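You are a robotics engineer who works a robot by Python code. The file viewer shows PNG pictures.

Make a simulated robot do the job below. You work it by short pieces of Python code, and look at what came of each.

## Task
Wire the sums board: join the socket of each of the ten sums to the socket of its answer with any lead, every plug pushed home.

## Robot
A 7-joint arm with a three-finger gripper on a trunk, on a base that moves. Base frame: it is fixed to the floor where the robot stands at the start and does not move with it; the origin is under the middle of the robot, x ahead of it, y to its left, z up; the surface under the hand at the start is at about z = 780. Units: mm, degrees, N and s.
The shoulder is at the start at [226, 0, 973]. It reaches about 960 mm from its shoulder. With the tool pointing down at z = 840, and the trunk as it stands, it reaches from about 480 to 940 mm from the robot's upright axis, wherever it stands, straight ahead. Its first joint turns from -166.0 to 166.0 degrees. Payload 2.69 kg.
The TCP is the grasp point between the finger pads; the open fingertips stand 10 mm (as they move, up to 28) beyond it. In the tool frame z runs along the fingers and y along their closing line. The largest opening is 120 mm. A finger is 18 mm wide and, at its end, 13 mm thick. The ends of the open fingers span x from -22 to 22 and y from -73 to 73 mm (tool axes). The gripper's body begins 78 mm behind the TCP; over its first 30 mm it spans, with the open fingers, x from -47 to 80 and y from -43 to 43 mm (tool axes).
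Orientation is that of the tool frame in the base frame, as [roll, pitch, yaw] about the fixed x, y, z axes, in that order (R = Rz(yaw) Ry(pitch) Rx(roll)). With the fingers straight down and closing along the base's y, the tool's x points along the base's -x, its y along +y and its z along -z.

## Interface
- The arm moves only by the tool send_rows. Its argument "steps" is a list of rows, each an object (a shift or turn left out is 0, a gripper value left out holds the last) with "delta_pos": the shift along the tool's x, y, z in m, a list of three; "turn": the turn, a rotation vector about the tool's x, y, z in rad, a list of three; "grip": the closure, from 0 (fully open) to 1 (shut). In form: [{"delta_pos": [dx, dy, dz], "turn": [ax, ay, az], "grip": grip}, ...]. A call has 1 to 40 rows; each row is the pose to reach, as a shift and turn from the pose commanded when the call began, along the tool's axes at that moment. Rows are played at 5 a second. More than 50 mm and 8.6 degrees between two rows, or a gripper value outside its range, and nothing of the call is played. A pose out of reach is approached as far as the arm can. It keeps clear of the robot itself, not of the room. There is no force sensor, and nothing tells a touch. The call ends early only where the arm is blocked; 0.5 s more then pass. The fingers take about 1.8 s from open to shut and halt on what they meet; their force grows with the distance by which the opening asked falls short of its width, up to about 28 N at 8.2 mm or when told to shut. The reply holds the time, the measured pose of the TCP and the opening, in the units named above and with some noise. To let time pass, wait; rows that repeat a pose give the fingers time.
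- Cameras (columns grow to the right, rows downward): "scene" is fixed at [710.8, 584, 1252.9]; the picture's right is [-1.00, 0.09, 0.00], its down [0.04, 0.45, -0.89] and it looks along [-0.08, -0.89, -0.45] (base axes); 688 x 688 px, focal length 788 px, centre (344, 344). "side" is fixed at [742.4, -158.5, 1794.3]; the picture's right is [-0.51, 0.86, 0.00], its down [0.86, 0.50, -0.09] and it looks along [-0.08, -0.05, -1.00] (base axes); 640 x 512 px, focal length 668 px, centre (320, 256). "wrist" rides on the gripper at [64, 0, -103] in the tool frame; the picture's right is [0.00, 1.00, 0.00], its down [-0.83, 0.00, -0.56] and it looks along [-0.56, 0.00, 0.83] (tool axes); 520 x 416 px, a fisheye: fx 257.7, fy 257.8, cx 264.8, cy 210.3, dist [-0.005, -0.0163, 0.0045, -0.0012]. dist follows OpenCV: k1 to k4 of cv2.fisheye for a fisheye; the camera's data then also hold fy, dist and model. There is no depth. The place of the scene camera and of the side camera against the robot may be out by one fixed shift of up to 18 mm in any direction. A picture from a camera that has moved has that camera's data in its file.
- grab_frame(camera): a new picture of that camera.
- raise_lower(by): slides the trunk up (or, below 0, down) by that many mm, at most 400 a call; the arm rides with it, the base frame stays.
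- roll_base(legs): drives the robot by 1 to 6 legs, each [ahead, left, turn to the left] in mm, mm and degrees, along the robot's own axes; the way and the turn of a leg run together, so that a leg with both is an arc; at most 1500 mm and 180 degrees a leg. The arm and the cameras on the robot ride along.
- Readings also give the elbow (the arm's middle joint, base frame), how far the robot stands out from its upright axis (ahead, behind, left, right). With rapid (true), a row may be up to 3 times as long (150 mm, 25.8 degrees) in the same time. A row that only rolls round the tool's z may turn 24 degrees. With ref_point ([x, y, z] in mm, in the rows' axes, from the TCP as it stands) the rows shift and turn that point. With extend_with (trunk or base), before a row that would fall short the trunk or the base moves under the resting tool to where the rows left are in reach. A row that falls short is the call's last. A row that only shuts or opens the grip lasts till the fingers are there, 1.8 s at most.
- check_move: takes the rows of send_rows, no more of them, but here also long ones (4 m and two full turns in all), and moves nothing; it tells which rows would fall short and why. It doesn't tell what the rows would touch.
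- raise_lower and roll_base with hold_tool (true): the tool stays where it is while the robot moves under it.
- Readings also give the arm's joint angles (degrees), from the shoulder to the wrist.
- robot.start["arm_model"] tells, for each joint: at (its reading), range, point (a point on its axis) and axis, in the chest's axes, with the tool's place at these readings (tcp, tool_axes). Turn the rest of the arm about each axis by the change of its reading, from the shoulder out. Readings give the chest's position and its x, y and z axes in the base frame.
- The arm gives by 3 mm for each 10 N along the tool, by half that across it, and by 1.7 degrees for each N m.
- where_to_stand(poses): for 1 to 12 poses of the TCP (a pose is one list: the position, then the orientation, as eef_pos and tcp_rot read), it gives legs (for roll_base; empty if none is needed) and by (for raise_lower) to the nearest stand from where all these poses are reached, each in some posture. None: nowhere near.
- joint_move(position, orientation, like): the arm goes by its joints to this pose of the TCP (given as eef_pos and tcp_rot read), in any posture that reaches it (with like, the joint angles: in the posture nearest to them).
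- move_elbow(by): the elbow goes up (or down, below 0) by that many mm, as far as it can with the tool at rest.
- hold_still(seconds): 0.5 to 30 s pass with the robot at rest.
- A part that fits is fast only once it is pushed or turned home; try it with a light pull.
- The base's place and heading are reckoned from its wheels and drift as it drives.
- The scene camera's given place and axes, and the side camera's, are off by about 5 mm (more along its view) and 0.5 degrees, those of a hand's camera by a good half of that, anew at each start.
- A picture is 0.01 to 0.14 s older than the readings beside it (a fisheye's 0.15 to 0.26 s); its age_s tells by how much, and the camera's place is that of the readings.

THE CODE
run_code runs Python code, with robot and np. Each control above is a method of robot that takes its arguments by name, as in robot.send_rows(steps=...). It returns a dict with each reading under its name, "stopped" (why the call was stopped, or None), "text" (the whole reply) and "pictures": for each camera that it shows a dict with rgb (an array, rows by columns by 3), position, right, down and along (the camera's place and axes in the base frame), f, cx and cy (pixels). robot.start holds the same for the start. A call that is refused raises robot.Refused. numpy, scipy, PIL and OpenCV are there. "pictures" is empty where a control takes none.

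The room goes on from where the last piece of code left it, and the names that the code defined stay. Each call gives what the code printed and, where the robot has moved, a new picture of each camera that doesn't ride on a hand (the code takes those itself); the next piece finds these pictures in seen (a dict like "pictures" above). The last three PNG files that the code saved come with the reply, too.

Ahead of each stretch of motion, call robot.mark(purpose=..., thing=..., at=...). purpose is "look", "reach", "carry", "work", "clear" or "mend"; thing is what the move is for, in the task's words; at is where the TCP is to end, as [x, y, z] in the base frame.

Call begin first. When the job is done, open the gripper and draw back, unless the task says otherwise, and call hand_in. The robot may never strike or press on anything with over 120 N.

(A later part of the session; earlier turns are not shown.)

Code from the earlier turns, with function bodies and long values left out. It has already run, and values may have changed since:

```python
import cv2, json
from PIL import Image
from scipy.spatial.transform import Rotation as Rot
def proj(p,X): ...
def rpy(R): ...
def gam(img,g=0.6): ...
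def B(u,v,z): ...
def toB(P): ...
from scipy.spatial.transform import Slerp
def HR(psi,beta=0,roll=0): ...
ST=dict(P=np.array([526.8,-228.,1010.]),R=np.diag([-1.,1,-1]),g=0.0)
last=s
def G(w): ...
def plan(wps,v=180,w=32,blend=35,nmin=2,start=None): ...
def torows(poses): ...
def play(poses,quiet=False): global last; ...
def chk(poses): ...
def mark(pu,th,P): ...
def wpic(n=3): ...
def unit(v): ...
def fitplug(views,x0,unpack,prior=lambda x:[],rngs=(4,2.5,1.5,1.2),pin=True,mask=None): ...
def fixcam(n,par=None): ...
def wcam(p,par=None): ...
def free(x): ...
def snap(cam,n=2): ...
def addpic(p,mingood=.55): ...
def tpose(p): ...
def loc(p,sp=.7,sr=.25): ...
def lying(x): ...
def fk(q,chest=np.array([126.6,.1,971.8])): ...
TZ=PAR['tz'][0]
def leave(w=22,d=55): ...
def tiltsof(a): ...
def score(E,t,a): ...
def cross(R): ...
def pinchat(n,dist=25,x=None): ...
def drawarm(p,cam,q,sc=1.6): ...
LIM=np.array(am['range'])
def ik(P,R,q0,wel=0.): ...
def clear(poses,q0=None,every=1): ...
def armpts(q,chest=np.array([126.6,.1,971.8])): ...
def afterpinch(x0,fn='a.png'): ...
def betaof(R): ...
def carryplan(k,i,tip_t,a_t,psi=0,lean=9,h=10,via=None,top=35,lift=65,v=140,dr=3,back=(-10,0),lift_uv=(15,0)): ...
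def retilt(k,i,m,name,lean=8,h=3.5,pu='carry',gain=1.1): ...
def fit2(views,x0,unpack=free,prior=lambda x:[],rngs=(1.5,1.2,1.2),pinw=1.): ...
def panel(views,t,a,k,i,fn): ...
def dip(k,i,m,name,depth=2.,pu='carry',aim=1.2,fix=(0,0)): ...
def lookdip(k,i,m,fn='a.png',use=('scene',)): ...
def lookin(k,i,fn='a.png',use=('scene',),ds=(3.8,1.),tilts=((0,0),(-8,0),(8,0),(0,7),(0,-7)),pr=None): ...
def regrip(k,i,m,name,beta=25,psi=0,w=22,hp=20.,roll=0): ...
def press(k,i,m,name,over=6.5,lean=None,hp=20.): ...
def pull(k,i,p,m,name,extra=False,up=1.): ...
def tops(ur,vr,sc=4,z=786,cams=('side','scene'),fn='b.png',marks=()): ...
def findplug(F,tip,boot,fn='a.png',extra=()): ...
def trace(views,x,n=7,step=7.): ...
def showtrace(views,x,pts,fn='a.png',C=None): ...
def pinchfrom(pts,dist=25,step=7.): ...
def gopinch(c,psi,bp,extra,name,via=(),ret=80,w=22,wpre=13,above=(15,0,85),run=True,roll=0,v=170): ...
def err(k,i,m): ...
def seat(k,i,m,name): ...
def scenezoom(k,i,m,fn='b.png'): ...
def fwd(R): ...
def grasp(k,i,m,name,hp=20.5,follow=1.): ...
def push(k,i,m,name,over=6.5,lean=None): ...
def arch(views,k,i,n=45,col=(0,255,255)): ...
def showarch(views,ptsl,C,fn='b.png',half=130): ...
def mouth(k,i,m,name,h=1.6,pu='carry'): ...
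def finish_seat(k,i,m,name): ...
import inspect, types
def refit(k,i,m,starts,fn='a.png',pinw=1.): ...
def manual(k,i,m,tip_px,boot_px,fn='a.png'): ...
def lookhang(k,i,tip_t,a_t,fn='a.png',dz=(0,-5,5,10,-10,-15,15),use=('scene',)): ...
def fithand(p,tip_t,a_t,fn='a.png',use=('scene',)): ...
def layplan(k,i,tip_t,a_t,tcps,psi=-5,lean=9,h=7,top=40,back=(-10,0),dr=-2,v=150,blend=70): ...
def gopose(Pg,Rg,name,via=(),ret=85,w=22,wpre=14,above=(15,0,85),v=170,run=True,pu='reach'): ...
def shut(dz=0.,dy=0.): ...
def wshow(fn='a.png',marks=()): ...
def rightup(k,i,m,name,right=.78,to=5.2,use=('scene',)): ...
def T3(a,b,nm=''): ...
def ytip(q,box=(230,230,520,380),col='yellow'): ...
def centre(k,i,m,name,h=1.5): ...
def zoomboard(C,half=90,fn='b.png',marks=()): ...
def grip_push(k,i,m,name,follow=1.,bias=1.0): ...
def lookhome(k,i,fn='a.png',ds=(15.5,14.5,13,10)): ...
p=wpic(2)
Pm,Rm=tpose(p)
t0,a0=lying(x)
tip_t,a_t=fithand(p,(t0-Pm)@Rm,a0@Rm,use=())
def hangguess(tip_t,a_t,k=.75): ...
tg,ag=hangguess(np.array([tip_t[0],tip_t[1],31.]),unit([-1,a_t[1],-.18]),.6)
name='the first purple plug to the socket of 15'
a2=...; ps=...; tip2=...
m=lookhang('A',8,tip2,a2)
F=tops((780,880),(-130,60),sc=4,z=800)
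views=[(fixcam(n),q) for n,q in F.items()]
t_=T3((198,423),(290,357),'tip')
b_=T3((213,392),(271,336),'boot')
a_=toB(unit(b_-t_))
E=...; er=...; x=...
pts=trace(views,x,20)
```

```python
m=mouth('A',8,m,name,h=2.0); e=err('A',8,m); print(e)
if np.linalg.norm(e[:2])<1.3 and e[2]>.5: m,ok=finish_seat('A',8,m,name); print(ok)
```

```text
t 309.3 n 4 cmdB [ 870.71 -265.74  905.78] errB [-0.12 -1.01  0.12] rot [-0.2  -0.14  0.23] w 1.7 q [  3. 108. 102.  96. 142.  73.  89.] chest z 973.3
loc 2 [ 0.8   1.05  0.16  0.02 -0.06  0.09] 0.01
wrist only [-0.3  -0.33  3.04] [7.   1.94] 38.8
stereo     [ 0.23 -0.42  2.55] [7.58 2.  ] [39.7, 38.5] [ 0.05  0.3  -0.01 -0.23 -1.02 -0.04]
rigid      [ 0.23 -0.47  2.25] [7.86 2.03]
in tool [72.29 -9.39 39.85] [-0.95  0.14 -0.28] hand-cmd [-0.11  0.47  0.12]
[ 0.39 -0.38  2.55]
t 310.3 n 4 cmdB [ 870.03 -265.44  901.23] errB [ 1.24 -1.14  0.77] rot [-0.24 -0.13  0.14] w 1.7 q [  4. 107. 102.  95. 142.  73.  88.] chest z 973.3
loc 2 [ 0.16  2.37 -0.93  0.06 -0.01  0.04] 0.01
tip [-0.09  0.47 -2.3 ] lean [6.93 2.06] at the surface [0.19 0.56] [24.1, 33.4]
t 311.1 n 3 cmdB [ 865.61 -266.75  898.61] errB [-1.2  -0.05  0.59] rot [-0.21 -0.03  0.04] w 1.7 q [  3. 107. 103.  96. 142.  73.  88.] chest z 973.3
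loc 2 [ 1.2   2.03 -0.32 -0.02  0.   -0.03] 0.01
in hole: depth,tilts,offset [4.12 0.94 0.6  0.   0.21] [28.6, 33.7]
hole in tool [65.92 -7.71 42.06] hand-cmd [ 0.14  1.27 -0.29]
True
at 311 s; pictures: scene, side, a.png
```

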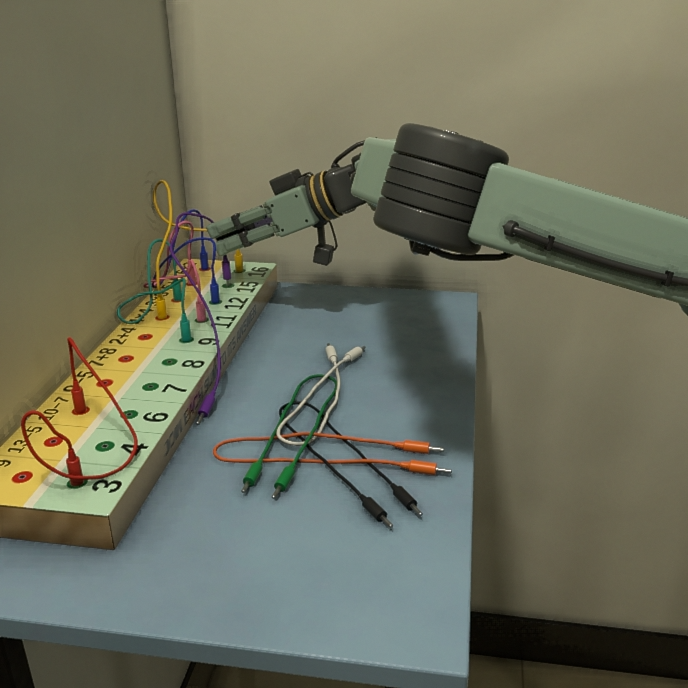

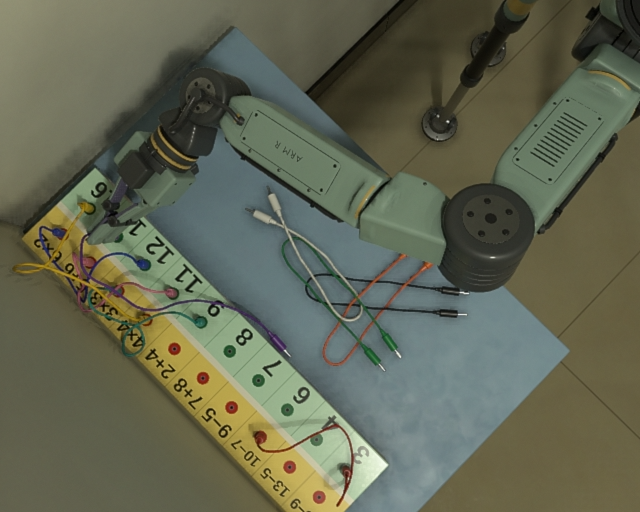

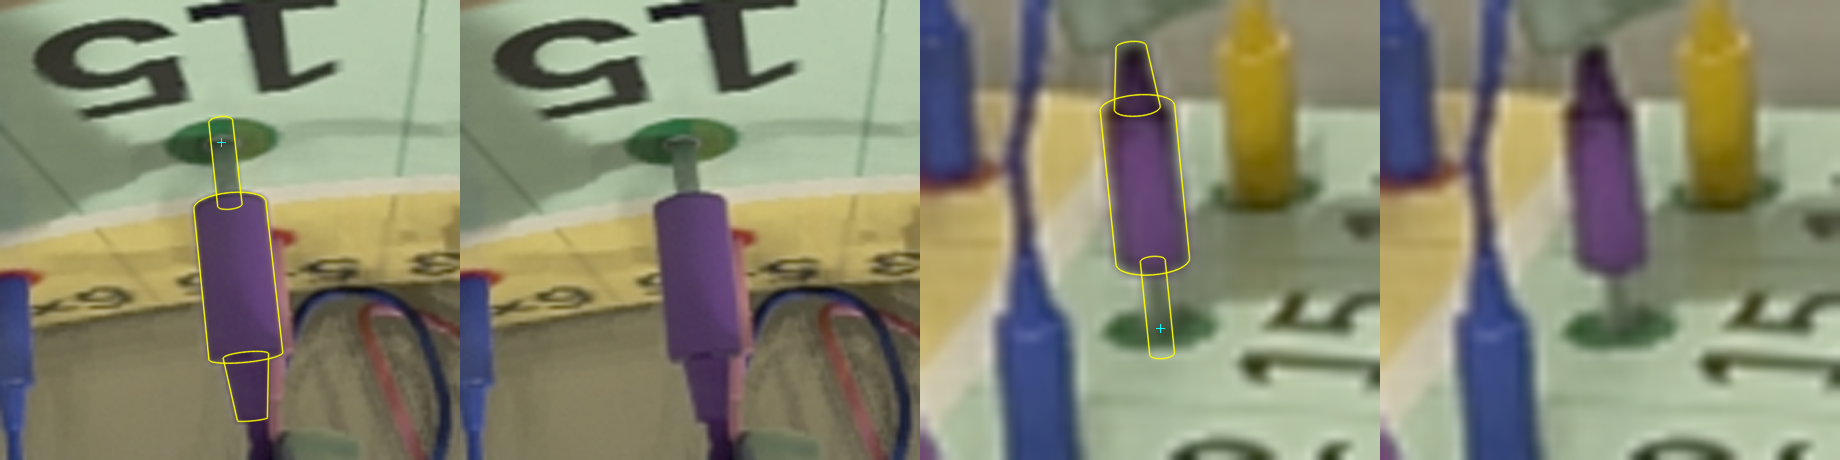

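```python
name='the purple plug in the socket of 15'
m=regrip('A',8,m,name,beta=34,psi=-3,w=21); scenezoom('A',8,m)
```

```text
every row is in reach
t 314.2 n 11 cmdB [ 871.66 -267.9   871.46] errB [-0.36 -1.97 -1.16] rot [-0.17  0.01 -0.21] w 16.9 q [  8. 104.  94.  74. 107.  76. 112.] chest z 973.3
loc 6 [-0.04  1.23  0.73 -0.13 -0.15 -0.13] 0.08
in hole: depth,tilts,offset [ 3.8  -0.79  0.18  0.01  0.13] [28.9]
hole in tool [24.11  0.89 45.17] hand-cmd [-0.19  0.09  0.02]
at 314 s; pictures: scene, side, a.png, b.png
```

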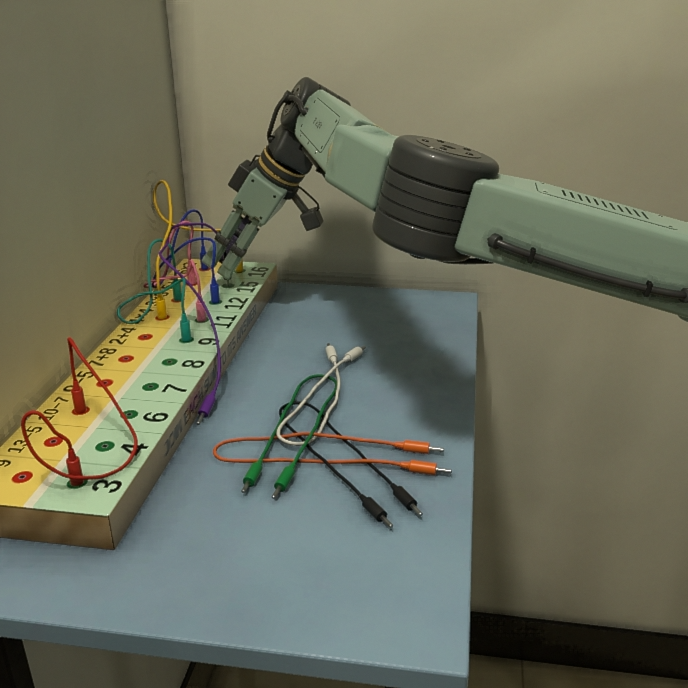

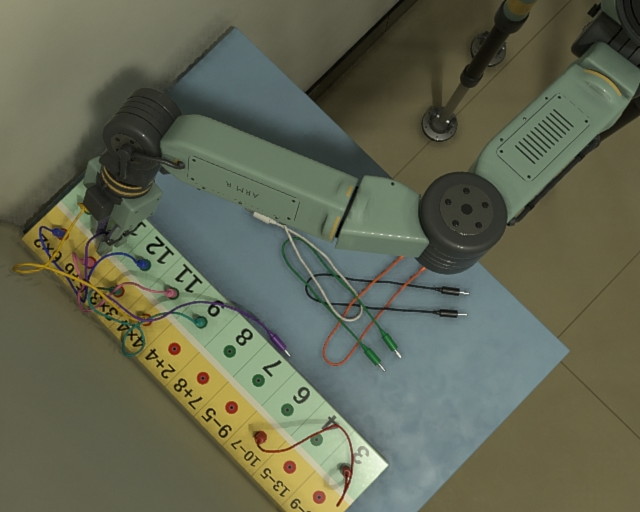

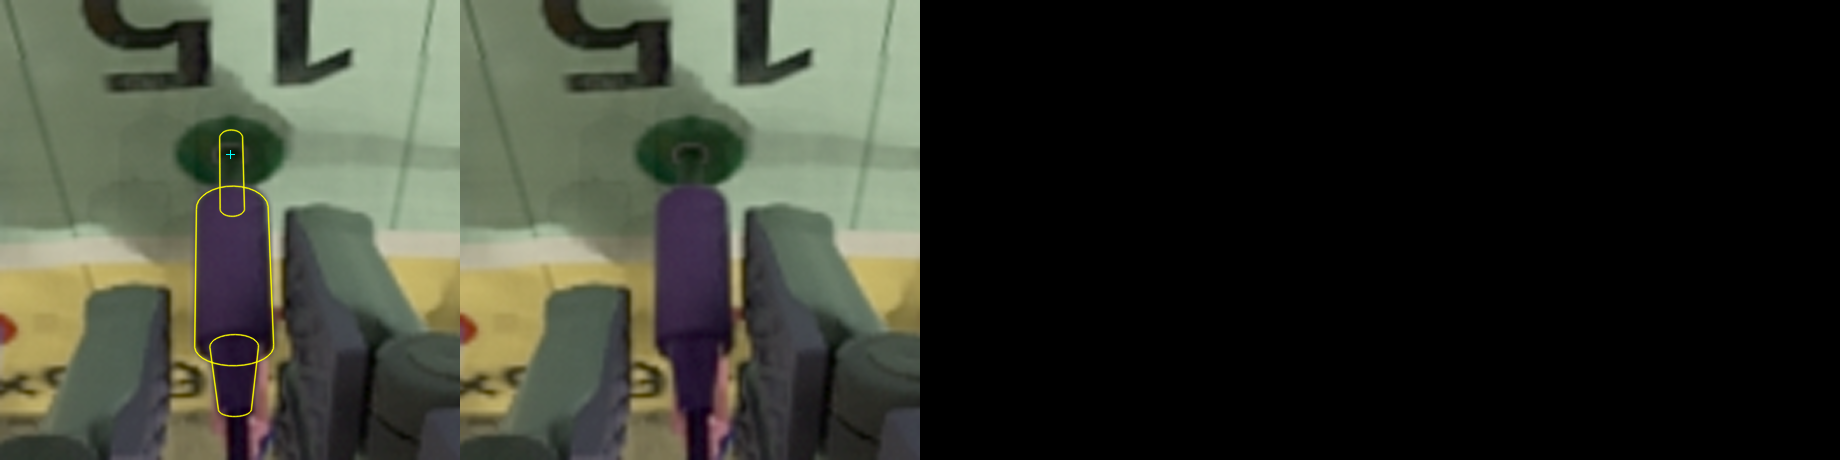

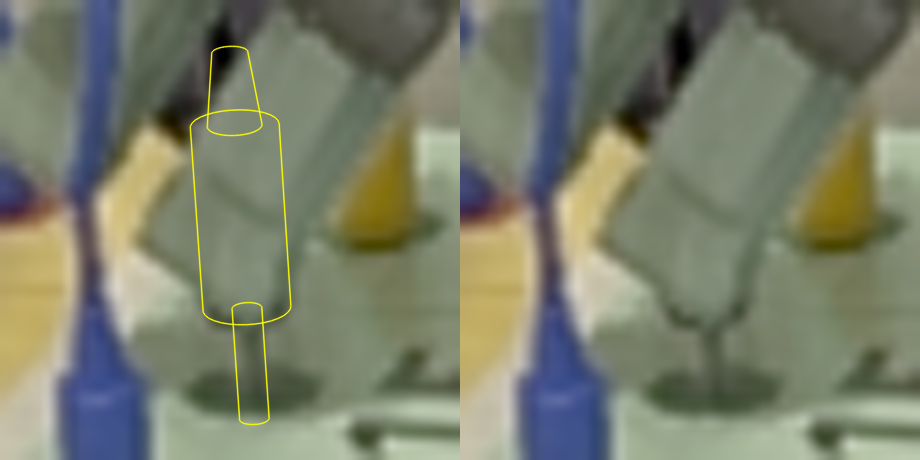

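```python
m['a']=free([0,0,0,.6,0])[1]
m,p,x=grip_push('A',8,m,name,bias=1.3)
```

```text
shift [0.54 0.75 0.77]
t 315.6 n 4 cmdB [ 872.2  -267.15  872.23] errB [-0.07  0.07 -0.63] rot [-0.08  0.   -0.26] w 11.9 q [  8. 104.  94.  74. 107.  76. 112.] chest z 973.3
loc 6 [-0.54  1.17  0.54 -0.11 -0.16 -0.11] 0.07
in hole: depth,tilts,offset [ 3.78 -1.28  0.24  0.02  0.02] [24.1]
hole in tool [24.6  -0.22 46.32] hand-cmd [-0.91  0.42  0.48]
axis x at z=26,19 and body top 11.4 6.9 [ 4.3 -0.2 15.1]
lean -1.2868093558709384 side 0.17443979061185827
lean 0.0 gap 11.4
t 317.1 n 7 cmdB [ 873.98 -267.18  854.3 ] errB [-0.88 -0.06  6.5 ] rot [-0.19 -0.48 -0.22] w 11.9 q [  8. 103.  95.  75. 108.  75. 111.] chest z 972.7
loc 5 [-0.89  1.31  2.89 -0.04  0.03 -0.1 ] 0.05
hand vs cmd [-2.07  0.57  7.12] hole in tool [18.81 -0.36 36.6 ]
GAP 0.84 [-0.13  0.09] 14.2
at 317 s; pictures: scene, side, a.png
```

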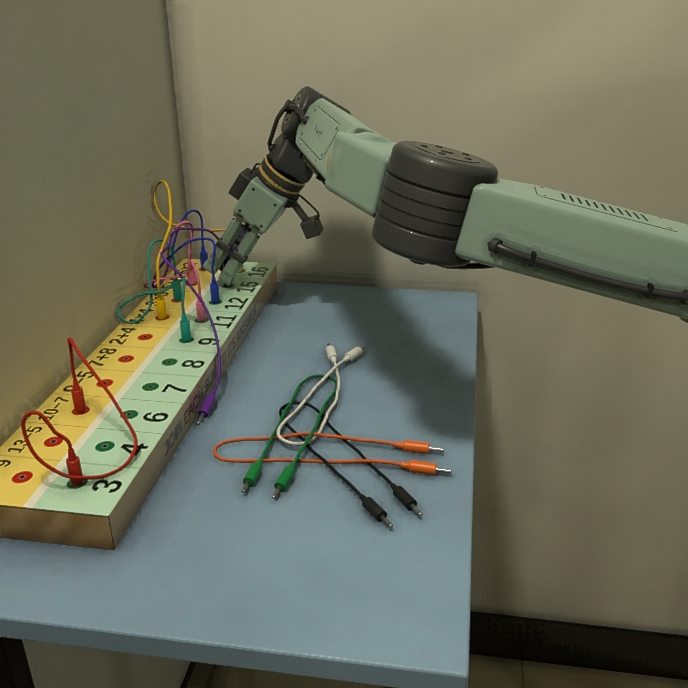

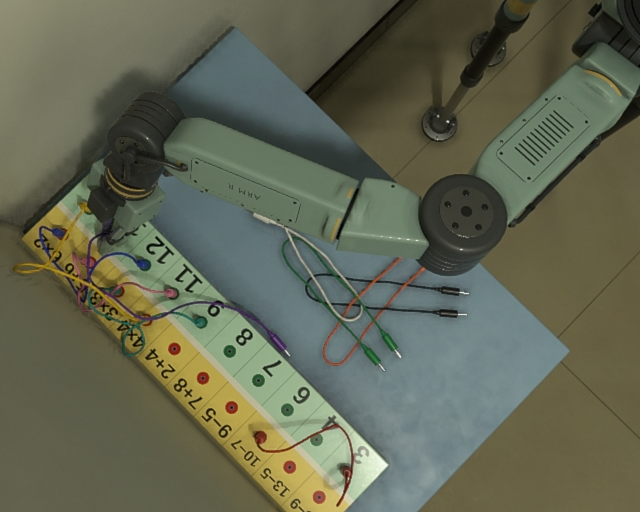

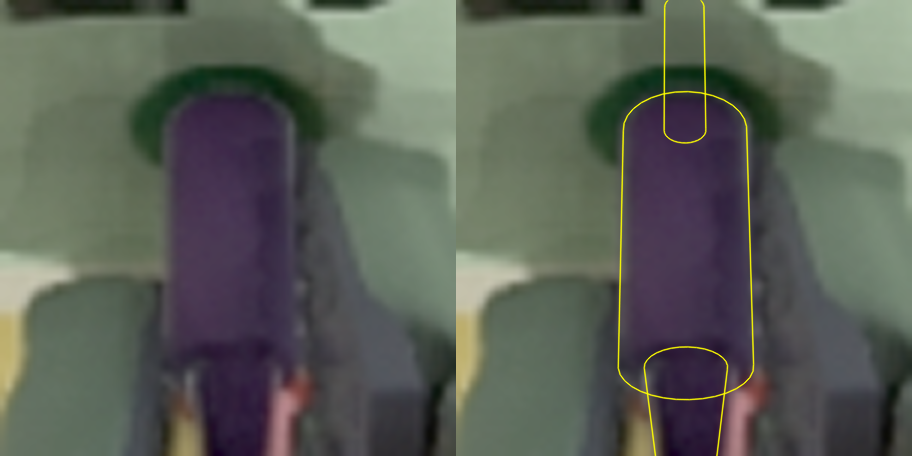

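```python
def pull(k,i,p,m,name,extra=0.,up=1.):
    Pm,Rm=tpose(p); d=Pm-ST['P']; P=ST['P'].copy(); R=ST['R']; ps=[]
    n0=m.get('n0',tpose(m['p'])[0]-m['p']['Pc']); d=d-n0
    lat=np.r_[d[:2],0]-cross(R)*d[2]; e=float(extra); sink=0.
    if e:
        ps+=[(P+lat-([0,0,1.]+cross(R))*.8*e,R,G(4)),(P+lat*.7-([0,0,1.]+cross(R))*e,R,G(4))]; sink=.35*e
        mark('work','press home '+name,ps[-1][0])
    tgt=P+d+[0,0,up-sink]+cross(R)*up
    ps+=[(P+(tgt-P)*f,R,G(4)) for f in (.4,.85,1)]
    mark('work',('press home and ' if e else '')+'light pull on '+name,tgt); play(ps)
    return lookhome(k,i)
p,x=pull('A',8,p,m,name,extra=1.8)
```

```text
t 318.4 n 5 cmdB [ 872.55 -267.02  861.3 ] errB [ 0.55 -0.22 -0.5 ] rot [-0.18 -0.28 -0.31] w 11.9 q [  8. 103.  94.  75. 108.  75. 111.] chest z 972.9
loc 5 [-0.45  1.09  0.1  -0.19 -0.28 -0.08] 0.04
hand vs cmd [-0.72  0.37 -0.04] hole in tool [18.78 -0.3  36.45]
GAP 0.73 [-0.26  0.01] 14.3
at 318 s; pictures: scene, side, a.png
```

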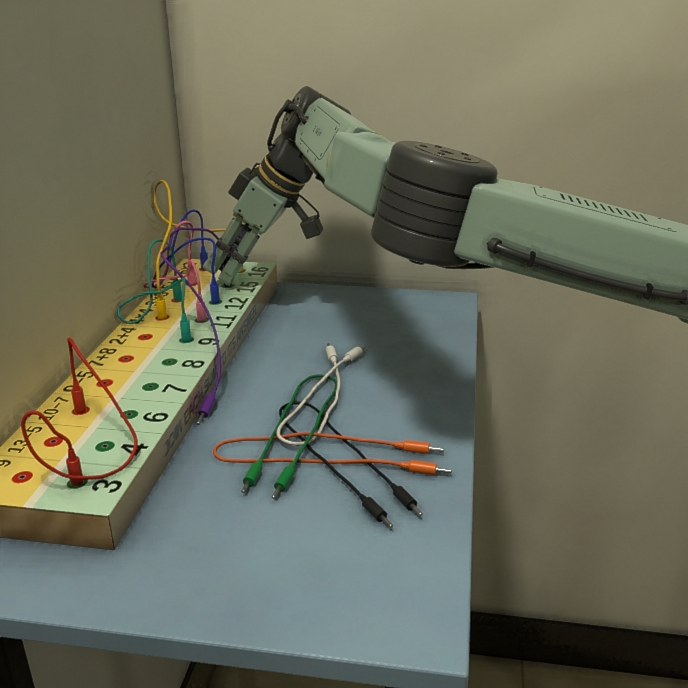

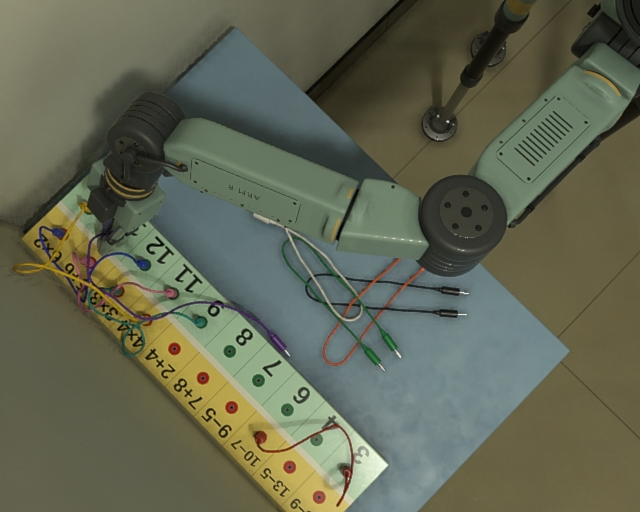

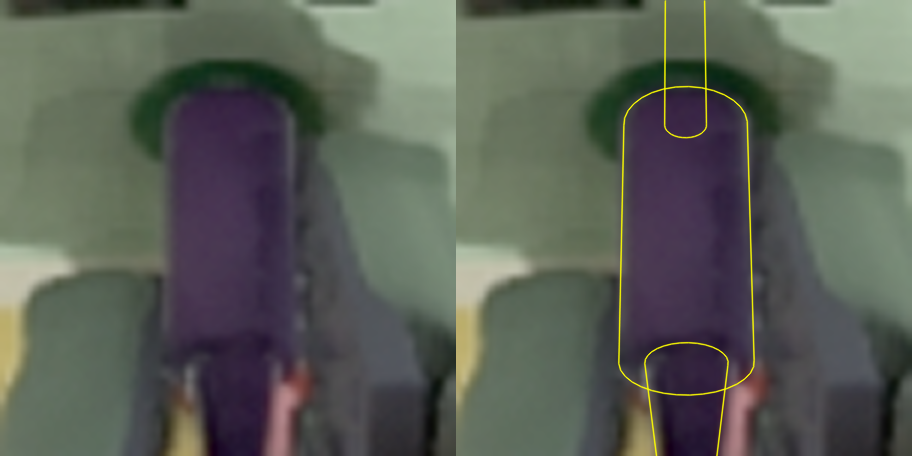

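```python
print(LIM.T)
q_now=np.array(last['joint angles'],float)
def flipq(q): return np.array([*q[:4],q[4]-180,-q[5],q[6]-180])
def simflip(P0,R0,P1,R1,n=21,show=True):
    qa=q_now
    for f in np.linspace(0,1,8)[1:]:
        qa,e=ik(ST['P']+(P0-ST['P'])*f,Slerp([0,1],Rot.from_matrix([ST['R'],R0]))(f).as_matrix(),qa)
    qb=flipq(qa)
    for f in np.linspace(0,1,8)[1:]:
        qb,e2=ik(P0+(P1-P0)*f,Slerp([0,1],Rot.from_matrix([R0,R1]))(f).as_matrix(),qb)
    out=[]
    for f in np.linspace(0,1,n):
        q=qa+(qb-qa)*f; P,R,J,A=fk(q); X=toB(np.vstack(list(armpts(q).values()))); d=P-P0; u_=unit(P1-P0); s_=np.clip(d@u_,0,np.linalg.norm(P1-P0))
        out.append([*toB(P),X[:,0].max(),X[:,1].min(),X[:,2].min(),np.linalg.norm(d-s_*u_)])
    out=np.array(out)
    print('qa',qa.round(),'qb',qb.round(),round(e,2),round(e2,2)); print('max u',out[:,3].max().round(),'min v',out[:,4].min().round(),'min z',out[:,5].min().round(),'max dev',out[:,6].max().round())
    if show: print(out[::2].round())
    return qa,qb
qa,qb=simflip(B(720,-150,990),HR(-15,10),B(745,-70,990),HR(-68,12))
```

```text
[[-164.  -66. -147.    2. -164. -115. -172.]
 [ 164.  124.  147.  147.  164.  115.  172.]]
qa [-12. 112.  74.  90.  76.  99. 127.] qb [ -21.  103.   66.   87. -105. -103.   10.] 0.0 0.0
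max u 961.0 min v -370.0 min z 960.0 max dev 350.0
[[ 720. -150.  990.  754. -196.  961.    0.]
 [ 684. -243. 1016.  733. -278.  981.  103.]
 [ 663. -311. 1091.  742. -348. 1038.  199.]
 [ 677. -339. 1187.  749. -370. 1033.  276.]
 [ 731. -325. 1268.  771. -358. 1028.  329.]
 [ 809. -281. 1302.  845. -320. 1023.  350.]
 [ 883. -224. 1277.  924. -263. 1018.  338.]
 [ 922. -172. 1202.  956. -206. 1013.  291.]
 [ 908. -132. 1108.  947. -165. 1007.  210.]
 [ 842. -103. 1029.  878. -137.  989.  109.]
 [ 745.  -70.  990.  790. -104.  960.    0.]]
at 318 s; pictures: none, as the robot has not moved
```

```python
def ikpath(P0,R0,q,P1,R1,n=8):
    for f in np.linspace(0,1,n)[1:]: q,e=ik(P0+(P1-P0)*f,Slerp([0,1],Rot.from_matrix([R0,R1]))(f).as_matrix(),q)
    return q,e
def seg(qa,qb,n=13):
    P0,P1=fk(qa)[0],fk(qb)[0]; u_=unit(P1-P0); out=[]
    for f in np.linspace(0,1,n):
        q=qa+(qb-qa)*f; P,R,J,A=fk(q); X=toB(np.vstack(list(armpts(q).values()))); d=P-P0; s_=np.clip(d@u_,0,np.linalg.norm(P1-P0))
        out.append([*toB(P),X[:,0].max(),X[:,1].min(),X[:,2].min(),np.linalg.norm(d-s_*u_)])
    return np.array(out)
P0,R0=B(770,-205,975),HR(-15,42); P1,R1=B(790,-70,960),HR(-66,18)
qa,e=ikpath(ST['P'],ST['R'],q_now,P0,R0); qb,e2=ikpath(P0,R0,flipq(qa),P1,R1); print(qa.round(),qb.round(),e,e2)
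from scipy.optimize import minimize
def cost(z,show=False):
    qm=(qa+qb)/2+z; s1,s2=seg(qa,qm),seg(qm,qb); S_=np.vstack([s1,s2]); h=lambda v:max(0,v)**2
    L=np.linalg.norm(np.diff(S_[:,:3],axis=0),axis=1).sum()
    c=h(S_[:,3].max()-900)+h(-325-S_[:,4].min())+h(925-S_[:,5].min())+h(s1[:,6].max()-150)+h(s2[:,6].max()-150)+h(14-abs(qm[5]))*30+L*.5+(z**2).sum()*.05+sum(h(qm[j]-LIM[j,1]+8)+h(LIM[j,0]+8-qm[j]) for j in range(7))*20
    if show: print('qm',qm.round(),'L',L.round(),'max u',S_[:,3].max().round(),'min v',S_[:,4].min().round(),'min z',S_[:,5].min().round(),'dev',s1[:,6].max().round(),s2[:,6].max().round()); print(S_[::2,:3].round().tolist())
    return c
best=None
for z0 in ([0,0,0,10,30,-10,0],[0,-10,10,10,-20,-10,0],[0,0,0,20,0,25,0]):
    o=minimize(cost,np.array(z0,float),method='Powell',options=dict(maxfev=900,xtol=.5,ftol=1e-3))
    if best is None or o.fun<best.fun: best=o
print(best.fun); cost(best.x,True); qm=(qa+qb)/2+best.x
```

```text
[-14. 113.  80. 106. 104.  76. 111.] [ -22.  102.   71.   83. -105.  -92.   14.] 0.00012084835634595947 0.00036746249809416426
556.4163794244676
qm [-48. 116.  70. 131. -18. -19.  62.] L 827.0 max u 901.0 min v -325.0 min z 923.0 dev 146.0 135.0
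[[770.0, -205.0, 975.0], [701.0, -243.0, 963.0], [638.0, -273.0, 991.0], [602.0, -288.0, 1045.0], [602.0, -281.0, 1104.0], [635.0, -251.0, 1143.0], [679.0, -196.0, 1143.0], [722.0, -176.0, 1157.0], [794.0, -131.0, 1156.0], [843.0, -90.0, 1122.0], [862.0, -64.0, 1069.0], [850.0, -57.0, 1014.0], [814.0, -64.0, 972.0]]
at 318 s; pictures: none, as the robot has not moved
```

```python
F={n:snap(n,5) for n in ('side','scene')}; views=[(fixcam(n),q) for n,q in F.items()]
x,E,er=fitplug(views,[822.85,35.5,782.8,-93.4,14],lying,rngs=(2.5,1.5,1.2)); print(x,er,score(E,*lying(x)))
pts=trace(views,x,18); showtrace(views,x,pts)
c,psi,sl=pinchfrom(pts,dist=80); print(c,psi,sl)
Rb=HR(psi-2,10); Pb=B(*c)-Rb@np.array([0,0,19.5])
corn=lambda P,R:toB(P+np.array([[x_,y_,25.5] for x_,y_ in ((22,7),(22,20),(-22,7),(-22,20),(9,-7),(9,-20),(-9,-7),(-9,-20))])@R.T)
print(corn(Pb,Rb).round(1))
```

```text
[822.66  35.34 782.27 -93.98  15.13] 0.014915690650863655 [33.8, 32.6]
[[819.2, -13.8, 14.5], [818.8, -20.4, 16.6], [818.7, -26.8, 19.4], [818.9, -33.1, 22.6], [819.9, -39.3, 25.7], [821.2, -45.4, 28.8], [822.8, -51.6, 31.6], [824.9, -57.9, 34.0], [826.9, -64.0, 36.8], [829.1, -69.8, 39.9], [831.7, -75.4, 43.3], [834.1, -80.6, 47.3], [836.5, -85.9, 51.3], [839.1, -90.7, 55.5], [842.4, -94.7, 60.3], [845.7, -98.7, 65.0], [849.1, -102.8, 69.5], [853.1, -107.0, 73.4], [857.1, -110.9, 77.6]]
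[835.1  -82.87 830.11] -64.01328465779198 34.98217750647964
[[ 833.1  -61.2  820.4]
 [ 845.   -55.9  820.4]
 [ 850.7 -100.8  828. ]
 [ 862.6  -95.5  828. ]
 [ 825.5  -78.6  822.6]
 [ 813.6  -83.9  822.6]
 [ 832.7  -94.8  825.8]
 [ 820.9 -100.   825.8]]
at 318 s; pictures: a.png
```

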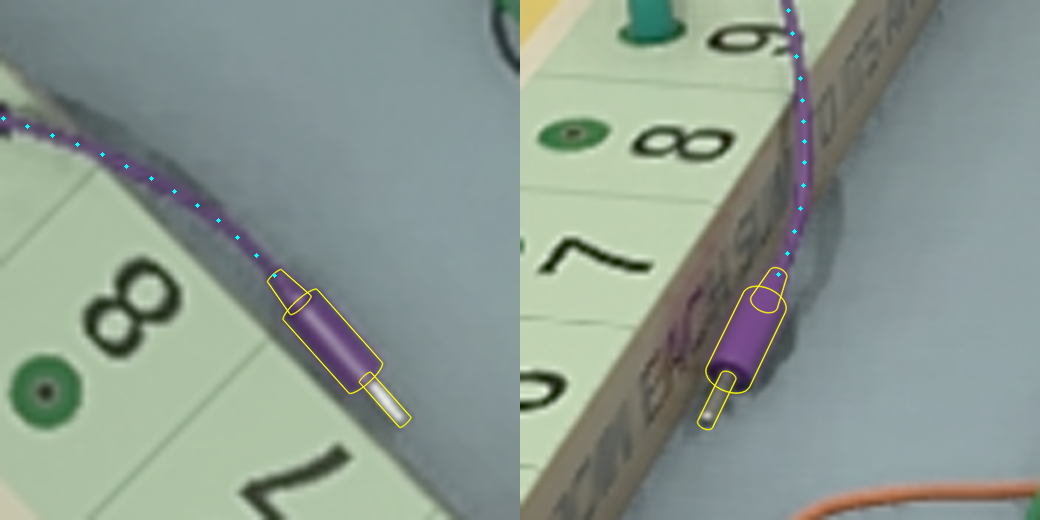

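```python
c,psi,sl=pinchfrom(pts,dist=86); Rb=HR(-68,2); Pb=B(*c); Pb=Pb-Rb@np.array([0,0,25.5]); Pb[2]+=823.4-corn(Pb,Rb)[:,2].min(); print(c,corn(Pb,Rb).round(1))
P1,R1=Pb+B(-30,5,100),HR(-68,12)
first,wp=leave(22,85)
ps=first+plan([wp,(P0,R0,G(20))],v=150,blend=40,start=dict(P=ST['P'],R=ST['R'],g=G(22))); t_=chk(ps); print(t_)
name='the second purple plug: take its cable'
def jmove(P,R,like):
    global last
    r=robot.joint_move(position=[float(z) for z in P],orientation=[float(z) for z in rpy(R)],like=[float(z) for z in like]); last=r
    ST['P'],ST['R']=np.array(P,float),R.copy(); print(r['text'][:420]); 
    if r['stopped']: raise RuntimeError(r['stopped'])
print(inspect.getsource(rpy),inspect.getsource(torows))
if t_.startswith('every'):
    mark('reach',name,Pb); play(ps)
    qa=np.array(last['joint angles'],float); qb,e2=ikpath(P0,R0,flipq(qa),P1,R1); best.x=qm-(qa+qb)/2; cost(best.x,True); print(qa,qb.round())
```

```text
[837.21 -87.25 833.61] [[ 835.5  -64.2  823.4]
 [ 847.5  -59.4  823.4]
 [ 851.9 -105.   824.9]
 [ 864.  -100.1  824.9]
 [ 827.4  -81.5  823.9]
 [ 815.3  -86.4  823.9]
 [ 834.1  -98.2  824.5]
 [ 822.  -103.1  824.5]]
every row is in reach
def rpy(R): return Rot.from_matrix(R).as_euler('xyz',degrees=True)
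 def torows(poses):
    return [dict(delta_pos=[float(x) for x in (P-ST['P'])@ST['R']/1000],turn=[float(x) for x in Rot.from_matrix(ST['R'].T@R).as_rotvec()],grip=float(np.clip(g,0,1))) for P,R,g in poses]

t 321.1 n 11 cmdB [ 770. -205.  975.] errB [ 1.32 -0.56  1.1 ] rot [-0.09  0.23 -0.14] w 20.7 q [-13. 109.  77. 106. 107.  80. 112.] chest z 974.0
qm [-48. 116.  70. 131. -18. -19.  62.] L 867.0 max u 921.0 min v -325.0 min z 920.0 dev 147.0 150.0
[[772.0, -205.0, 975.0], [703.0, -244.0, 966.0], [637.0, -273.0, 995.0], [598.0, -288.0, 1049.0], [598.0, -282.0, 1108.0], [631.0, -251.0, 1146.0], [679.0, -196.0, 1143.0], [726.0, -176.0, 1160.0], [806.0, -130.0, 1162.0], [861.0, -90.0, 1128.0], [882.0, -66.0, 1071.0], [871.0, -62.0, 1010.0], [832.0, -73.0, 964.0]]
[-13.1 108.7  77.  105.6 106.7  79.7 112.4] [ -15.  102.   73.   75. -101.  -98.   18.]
at 321 s; pictures: scene, side
```

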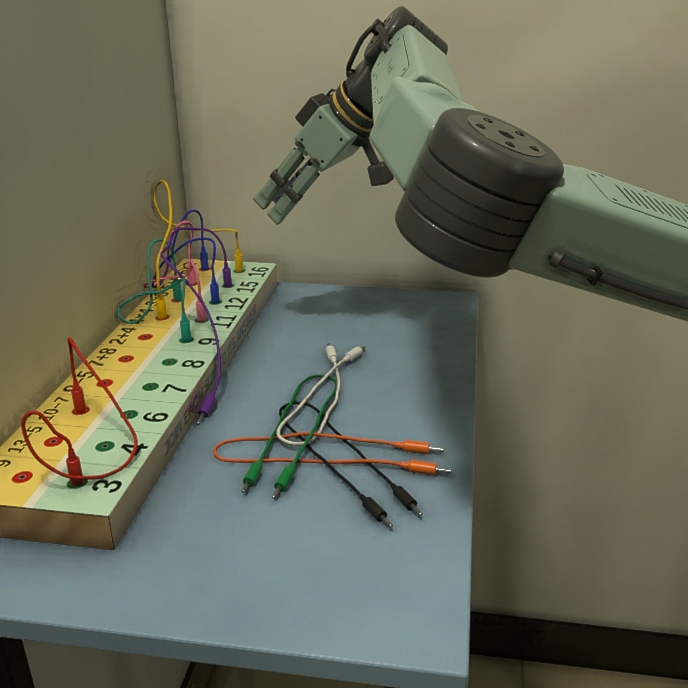

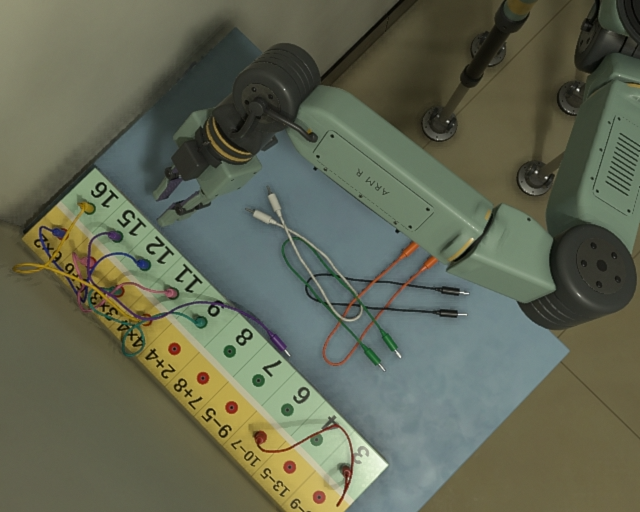

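```python
P1=B(790,-78,950); qb,e2=ikpath(P0,R0,flipq(qa),P1,R1); cost(qm-(qa+qb)/2,True)
Pm_,Rm_=fk(qm)[:2]
try:
    jmove(Pm_,Rm_,qm)
    qm2=np.array(last['joint angles'],float); s2=seg(qm2,qb); print(s2[:,3].max(),s2[:,4].min(),s2[:,5].min(),s2[:,6].max())
    if s2[:,3].max()<930 and s2[:,4].min()>-350 and np.abs(qm2-qm).max()<25: jmove(P1,R1,qb)
except robot.Refused as e: print('refused',e)
```

```text
qm [-48. 116.  70. 131. -18. -19.  62.] L 855.0 max u 909.0 min v -325.0 min z 920.0 dev 147.0 146.0
[[772.0, -205.0, 975.0], [703.0, -244.0, 966.0], [637.0, -273.0, 995.0], [598.0, -288.0, 1049.0], [598.0, -282.0, 1108.0], [631.0, -251.0, 1146.0], [679.0, -196.0, 1143.0], [724.0, -176.0, 1158.0], [800.0, -131.0, 1159.0], [851.0, -92.0, 1123.0], [870.0, -68.0, 1067.0], [856.0, -62.0, 1008.0], [816.0, -71.0, 963.0]]
time_s: 324.5
eef_pos: [609.5, -359.6, 1143.9]
tcp_rot: [85.2, -76.1, 27.1]
width: 20.7
joint angles: [-48.6, 116.7, 71.0, 130.6, -16.1, -18.6, 59.6]
elbow: [456.8, 215.0, 1146.7]
trunk travel left (down, up): [-550.0, 63.0]
robot x, y, heading: [1.3, 1.1, -0.2]
stands out: [642.0, 306.0, 306.0, 396.0]
chest position: [126.4, 0.2, 974.5]
chest axes: [[1.0, 0.0, -0.0001], [0.0, 1.0, 0.0], [0.0001, 0.0, 1.0]]
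910.7753813698376 -232.94527830740188 919.9939321726359 150.35394719072153
time_s: 327.2
eef_pos: [745.0, -272.3, 950.5]
tcp_rot: [179.9, 11.9, 97.4]
width: 20.7
joint angles: [-16.9, 100.7, 71.4, 80.1, -101.2, -98.3, 15.4]
elbow: [571.5, 68.7, 1051.7]
trunk travel left (down, up): [-550.0, 63.0]
robot x, y, heading: [1.3, 1.1, -0.2]
stands out: [789.0, 306.0, 306.0, 306.0]
chest position: [126.4, 0.0, 976.3]
chest axes: [[1.0, 0.0, 0.0], [0.0, 1.0, 0.0], [0.0, 0.0, 1.0]]
at 327 s; pictures: scene, side
```

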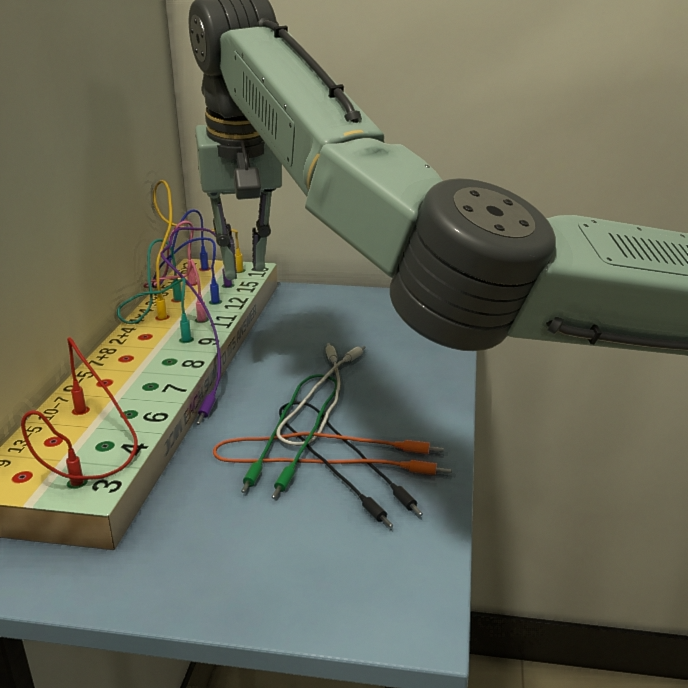

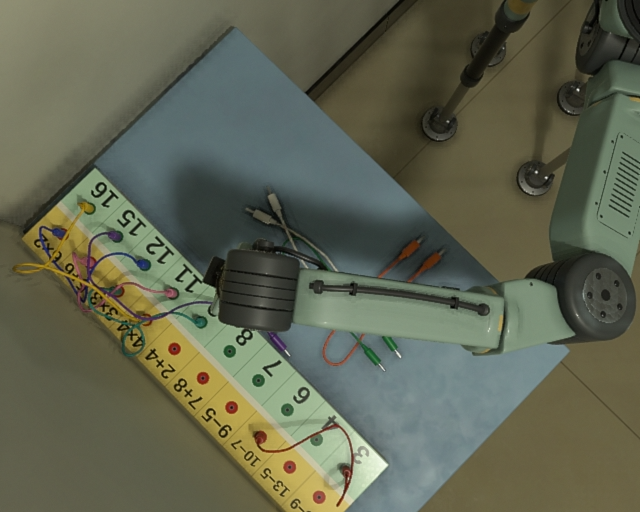

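```python
ps=plan([(Pb+B(-3,1,55),Rb,G(15)),(Pb+[0,0,4],Rb,G(13))],v=110,blend=25); print(chk(ps))
mark('reach',name,Pb); play(ps)
p=wpic(2); addpic(p); loc(p,2.5,.4); cw=wcam(p); Pm,Rm=tpose(p); print('hand-cmd',toB(Pm-ST['P']),np.degrees(Rot.from_matrix(Rm@ST['R'].T).as_rotvec()))
im=cv2.resize(gam(p['rgb'],.7),None,fx=2,fy=2,interpolation=cv2.INTER_CUBIC)
for X in pts:
    z=(proj(cw,X)[0]+.5)*2-.5; cv2.circle(im,(int(round(z[0])),int(round(z[1]))),2,(0,255,255),-1)
Image.fromarray(im).save('a.png')
```

```text
every row is in reach
t 329.5 n 10 cmdB [836.88 -86.43 853.65] errB [ 0.39  0.49 -1.05] rot [-0.07  0.19 -0.11] w 12.9 q [ -7.  98.  83.  66. -95. -98.  22.] chest z 971.1
loc 5 [ 1.22  2.27  1.31 -0.01  0.03  0.04] 0.05
hand-cmd [0.9  2.68 0.66] [-0.06  0.14  0.06]
at 330 s; pictures: scene, side, a.png
```

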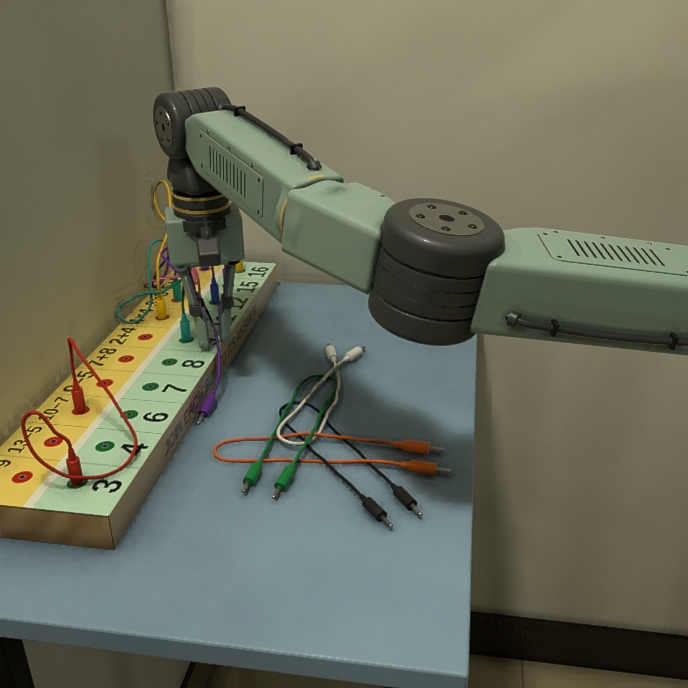

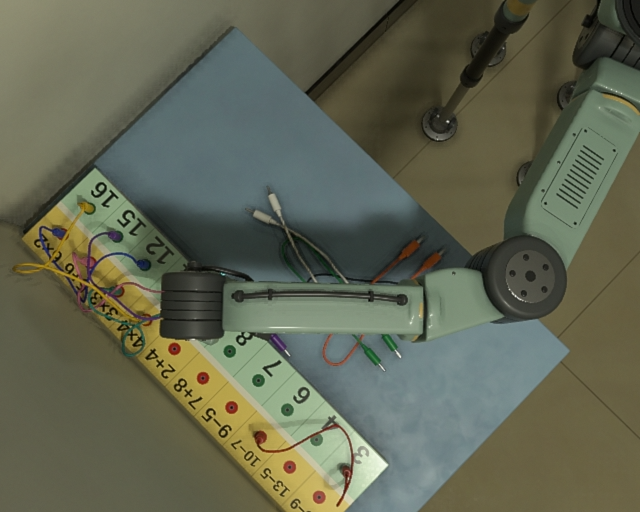

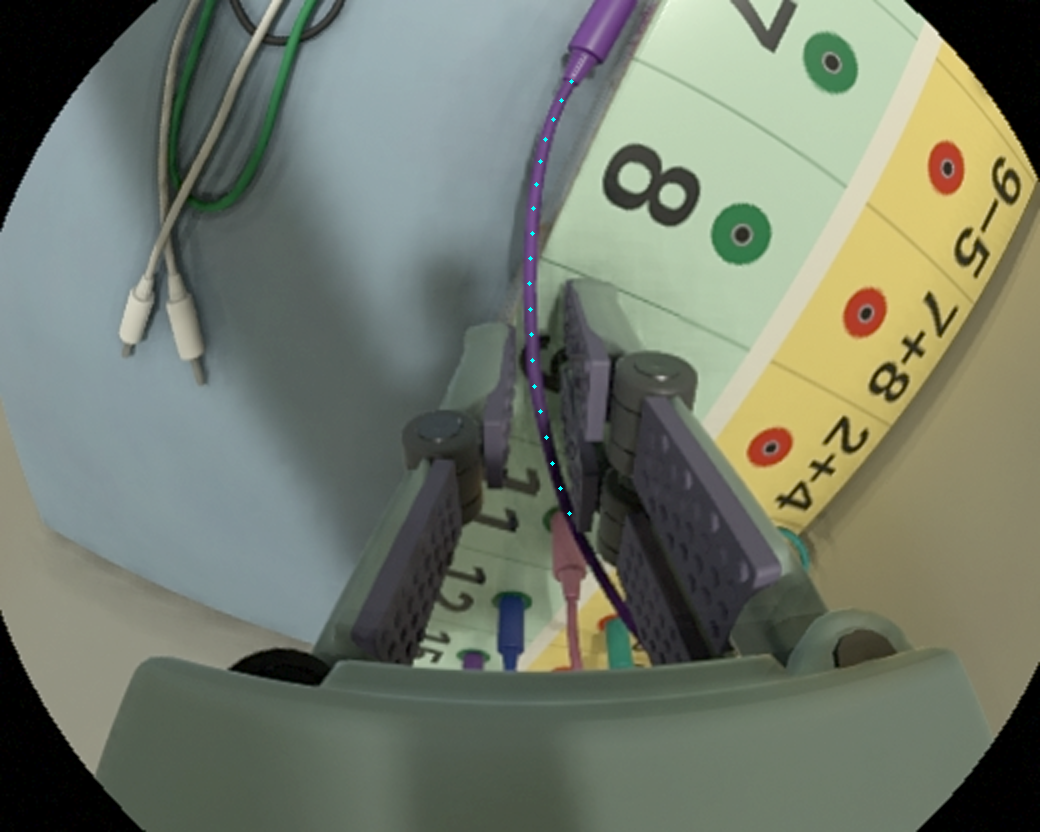

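```python
P=Pb+Rb[:,1]*-1.5
play([(P,Rb,G(11)),(P,Rb,G(5)),(P,Rb,1.),(P,Rb,1.)])
if 1<last['width']<4:
    Rc=HR(-98,2); Pc=B(776,-104,842)
    ps=plan([(B(805,-95,862),HR(-84,2),1),(Pc,Rc,1)],v=70,blend=20); print(chk(ps))
    mark('mend','the second purple plug: draw it off the board front',Pc); play(ps)
    p=wshow(); F=tops((750,850),(-110,60),sc=4,z=792)
```

```text
t 331.0 n 4 cmdB [835.49 -86.99 849.65] errB [-0.51 -0.47 -1.25] rot [-0.04  0.09 -0.01] w 1.6 q [ -7.  97.  83.  67. -95. -98.  21.] chest z 971.1
every row is in reach
t 333.7 n 10 cmdB [ 776. -104.  842.] errB [-0.85  1.07  0.7 ] rot [-0.  -0.   0.2] w 1.6 q [-12.  96.  82.  83. -97. -98.  41.] chest z 971.1
at 334 s; pictures: scene, side, a.png, b.png
```

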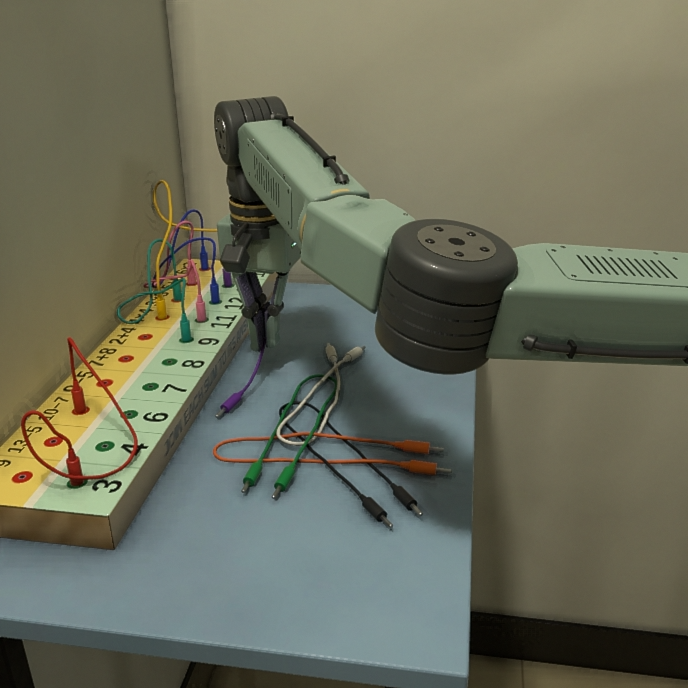

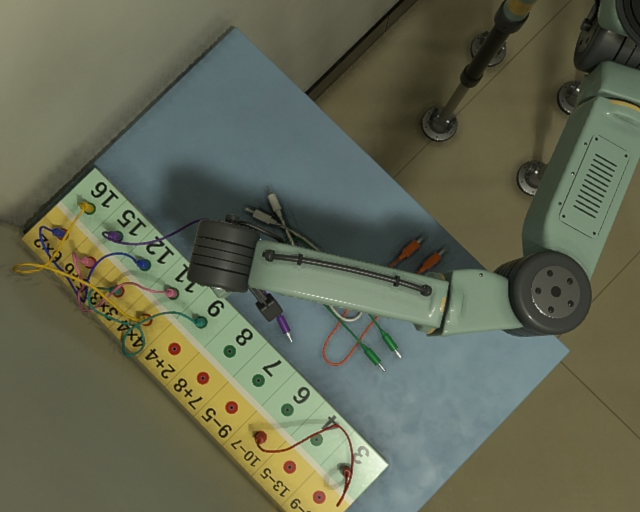

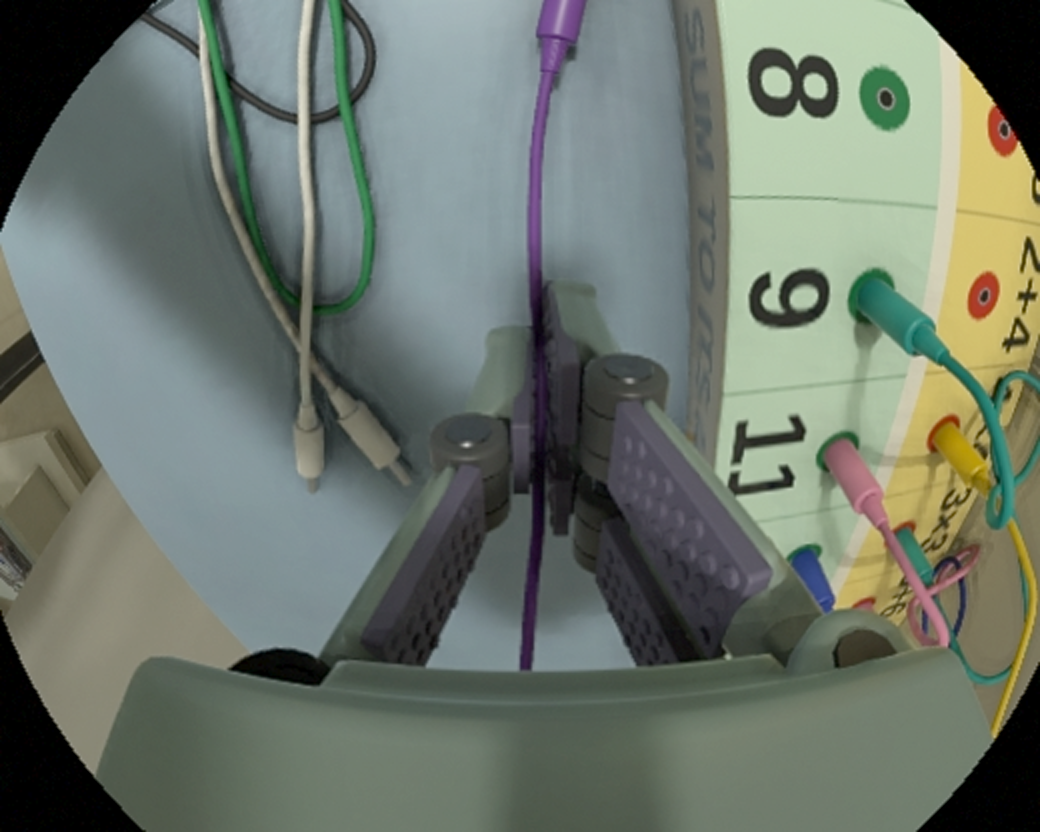

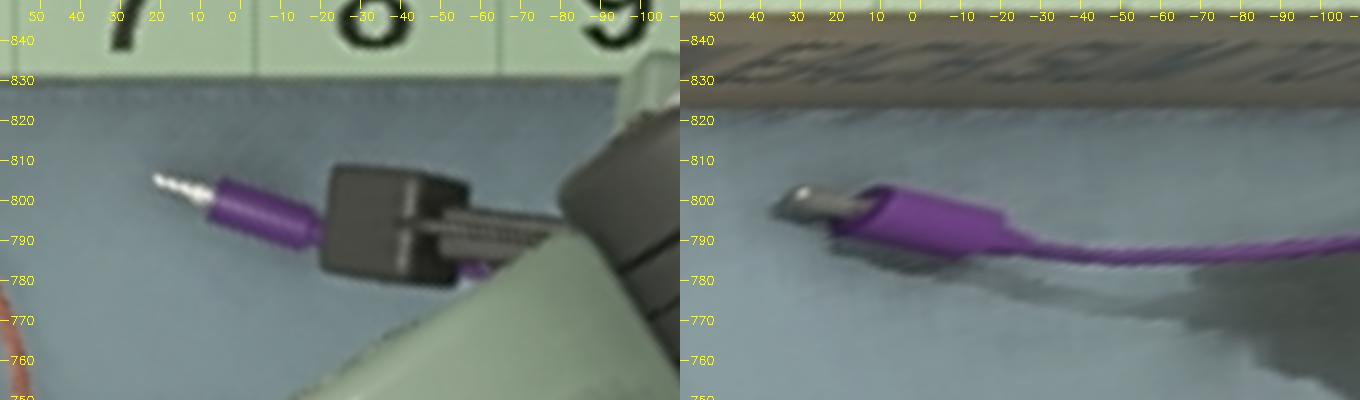

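```python
addpic(p); loc(p,2.5,.4); views=[(fixcam(n),q) for n,q in F.items()]
x,E,er=fitplug(views,[805,22,TZ+4,-107,8],lying,rngs=(2.5,1.5,1.2)); print(x,er,score(E,*lying(x)))
views=[views[1],(wcam(p),p)]; pts=trace(views,x,9); showtrace(views,x,pts)
c,psi,sl=pinchfrom(pts); print(c,psi,sl,'hand-cmd',toB(tpose(p)[0]-ST['P']))
```

```text
loc 6 [ 2.25  2.53  1.44 -0.03 -0.01 -0.  ] 0.06
[ 804.88   21.5   786.1  -106.97    3.8 ] 0.09198751597825586 [32.0, 29.1]
[[790.0, -27.2, 8.4], [787.4, -33.4, 10.2], [785.5, -39.8, 12.3], [783.9, -46.2, 14.8], [782.4, -52.4, 17.6], [781.3, -58.6, 20.7], [780.2, -64.6, 24.1], [779.4, -70.5, 27.8], [778.7, -76.2, 31.8], [778.0, -82.0, 35.5]]
[783.07 -49.72 797.49] -103.0129495505415 23.28340645886194 hand-cmd [0.88 3.68 1.52]
at 334 s; pictures: a.png
```

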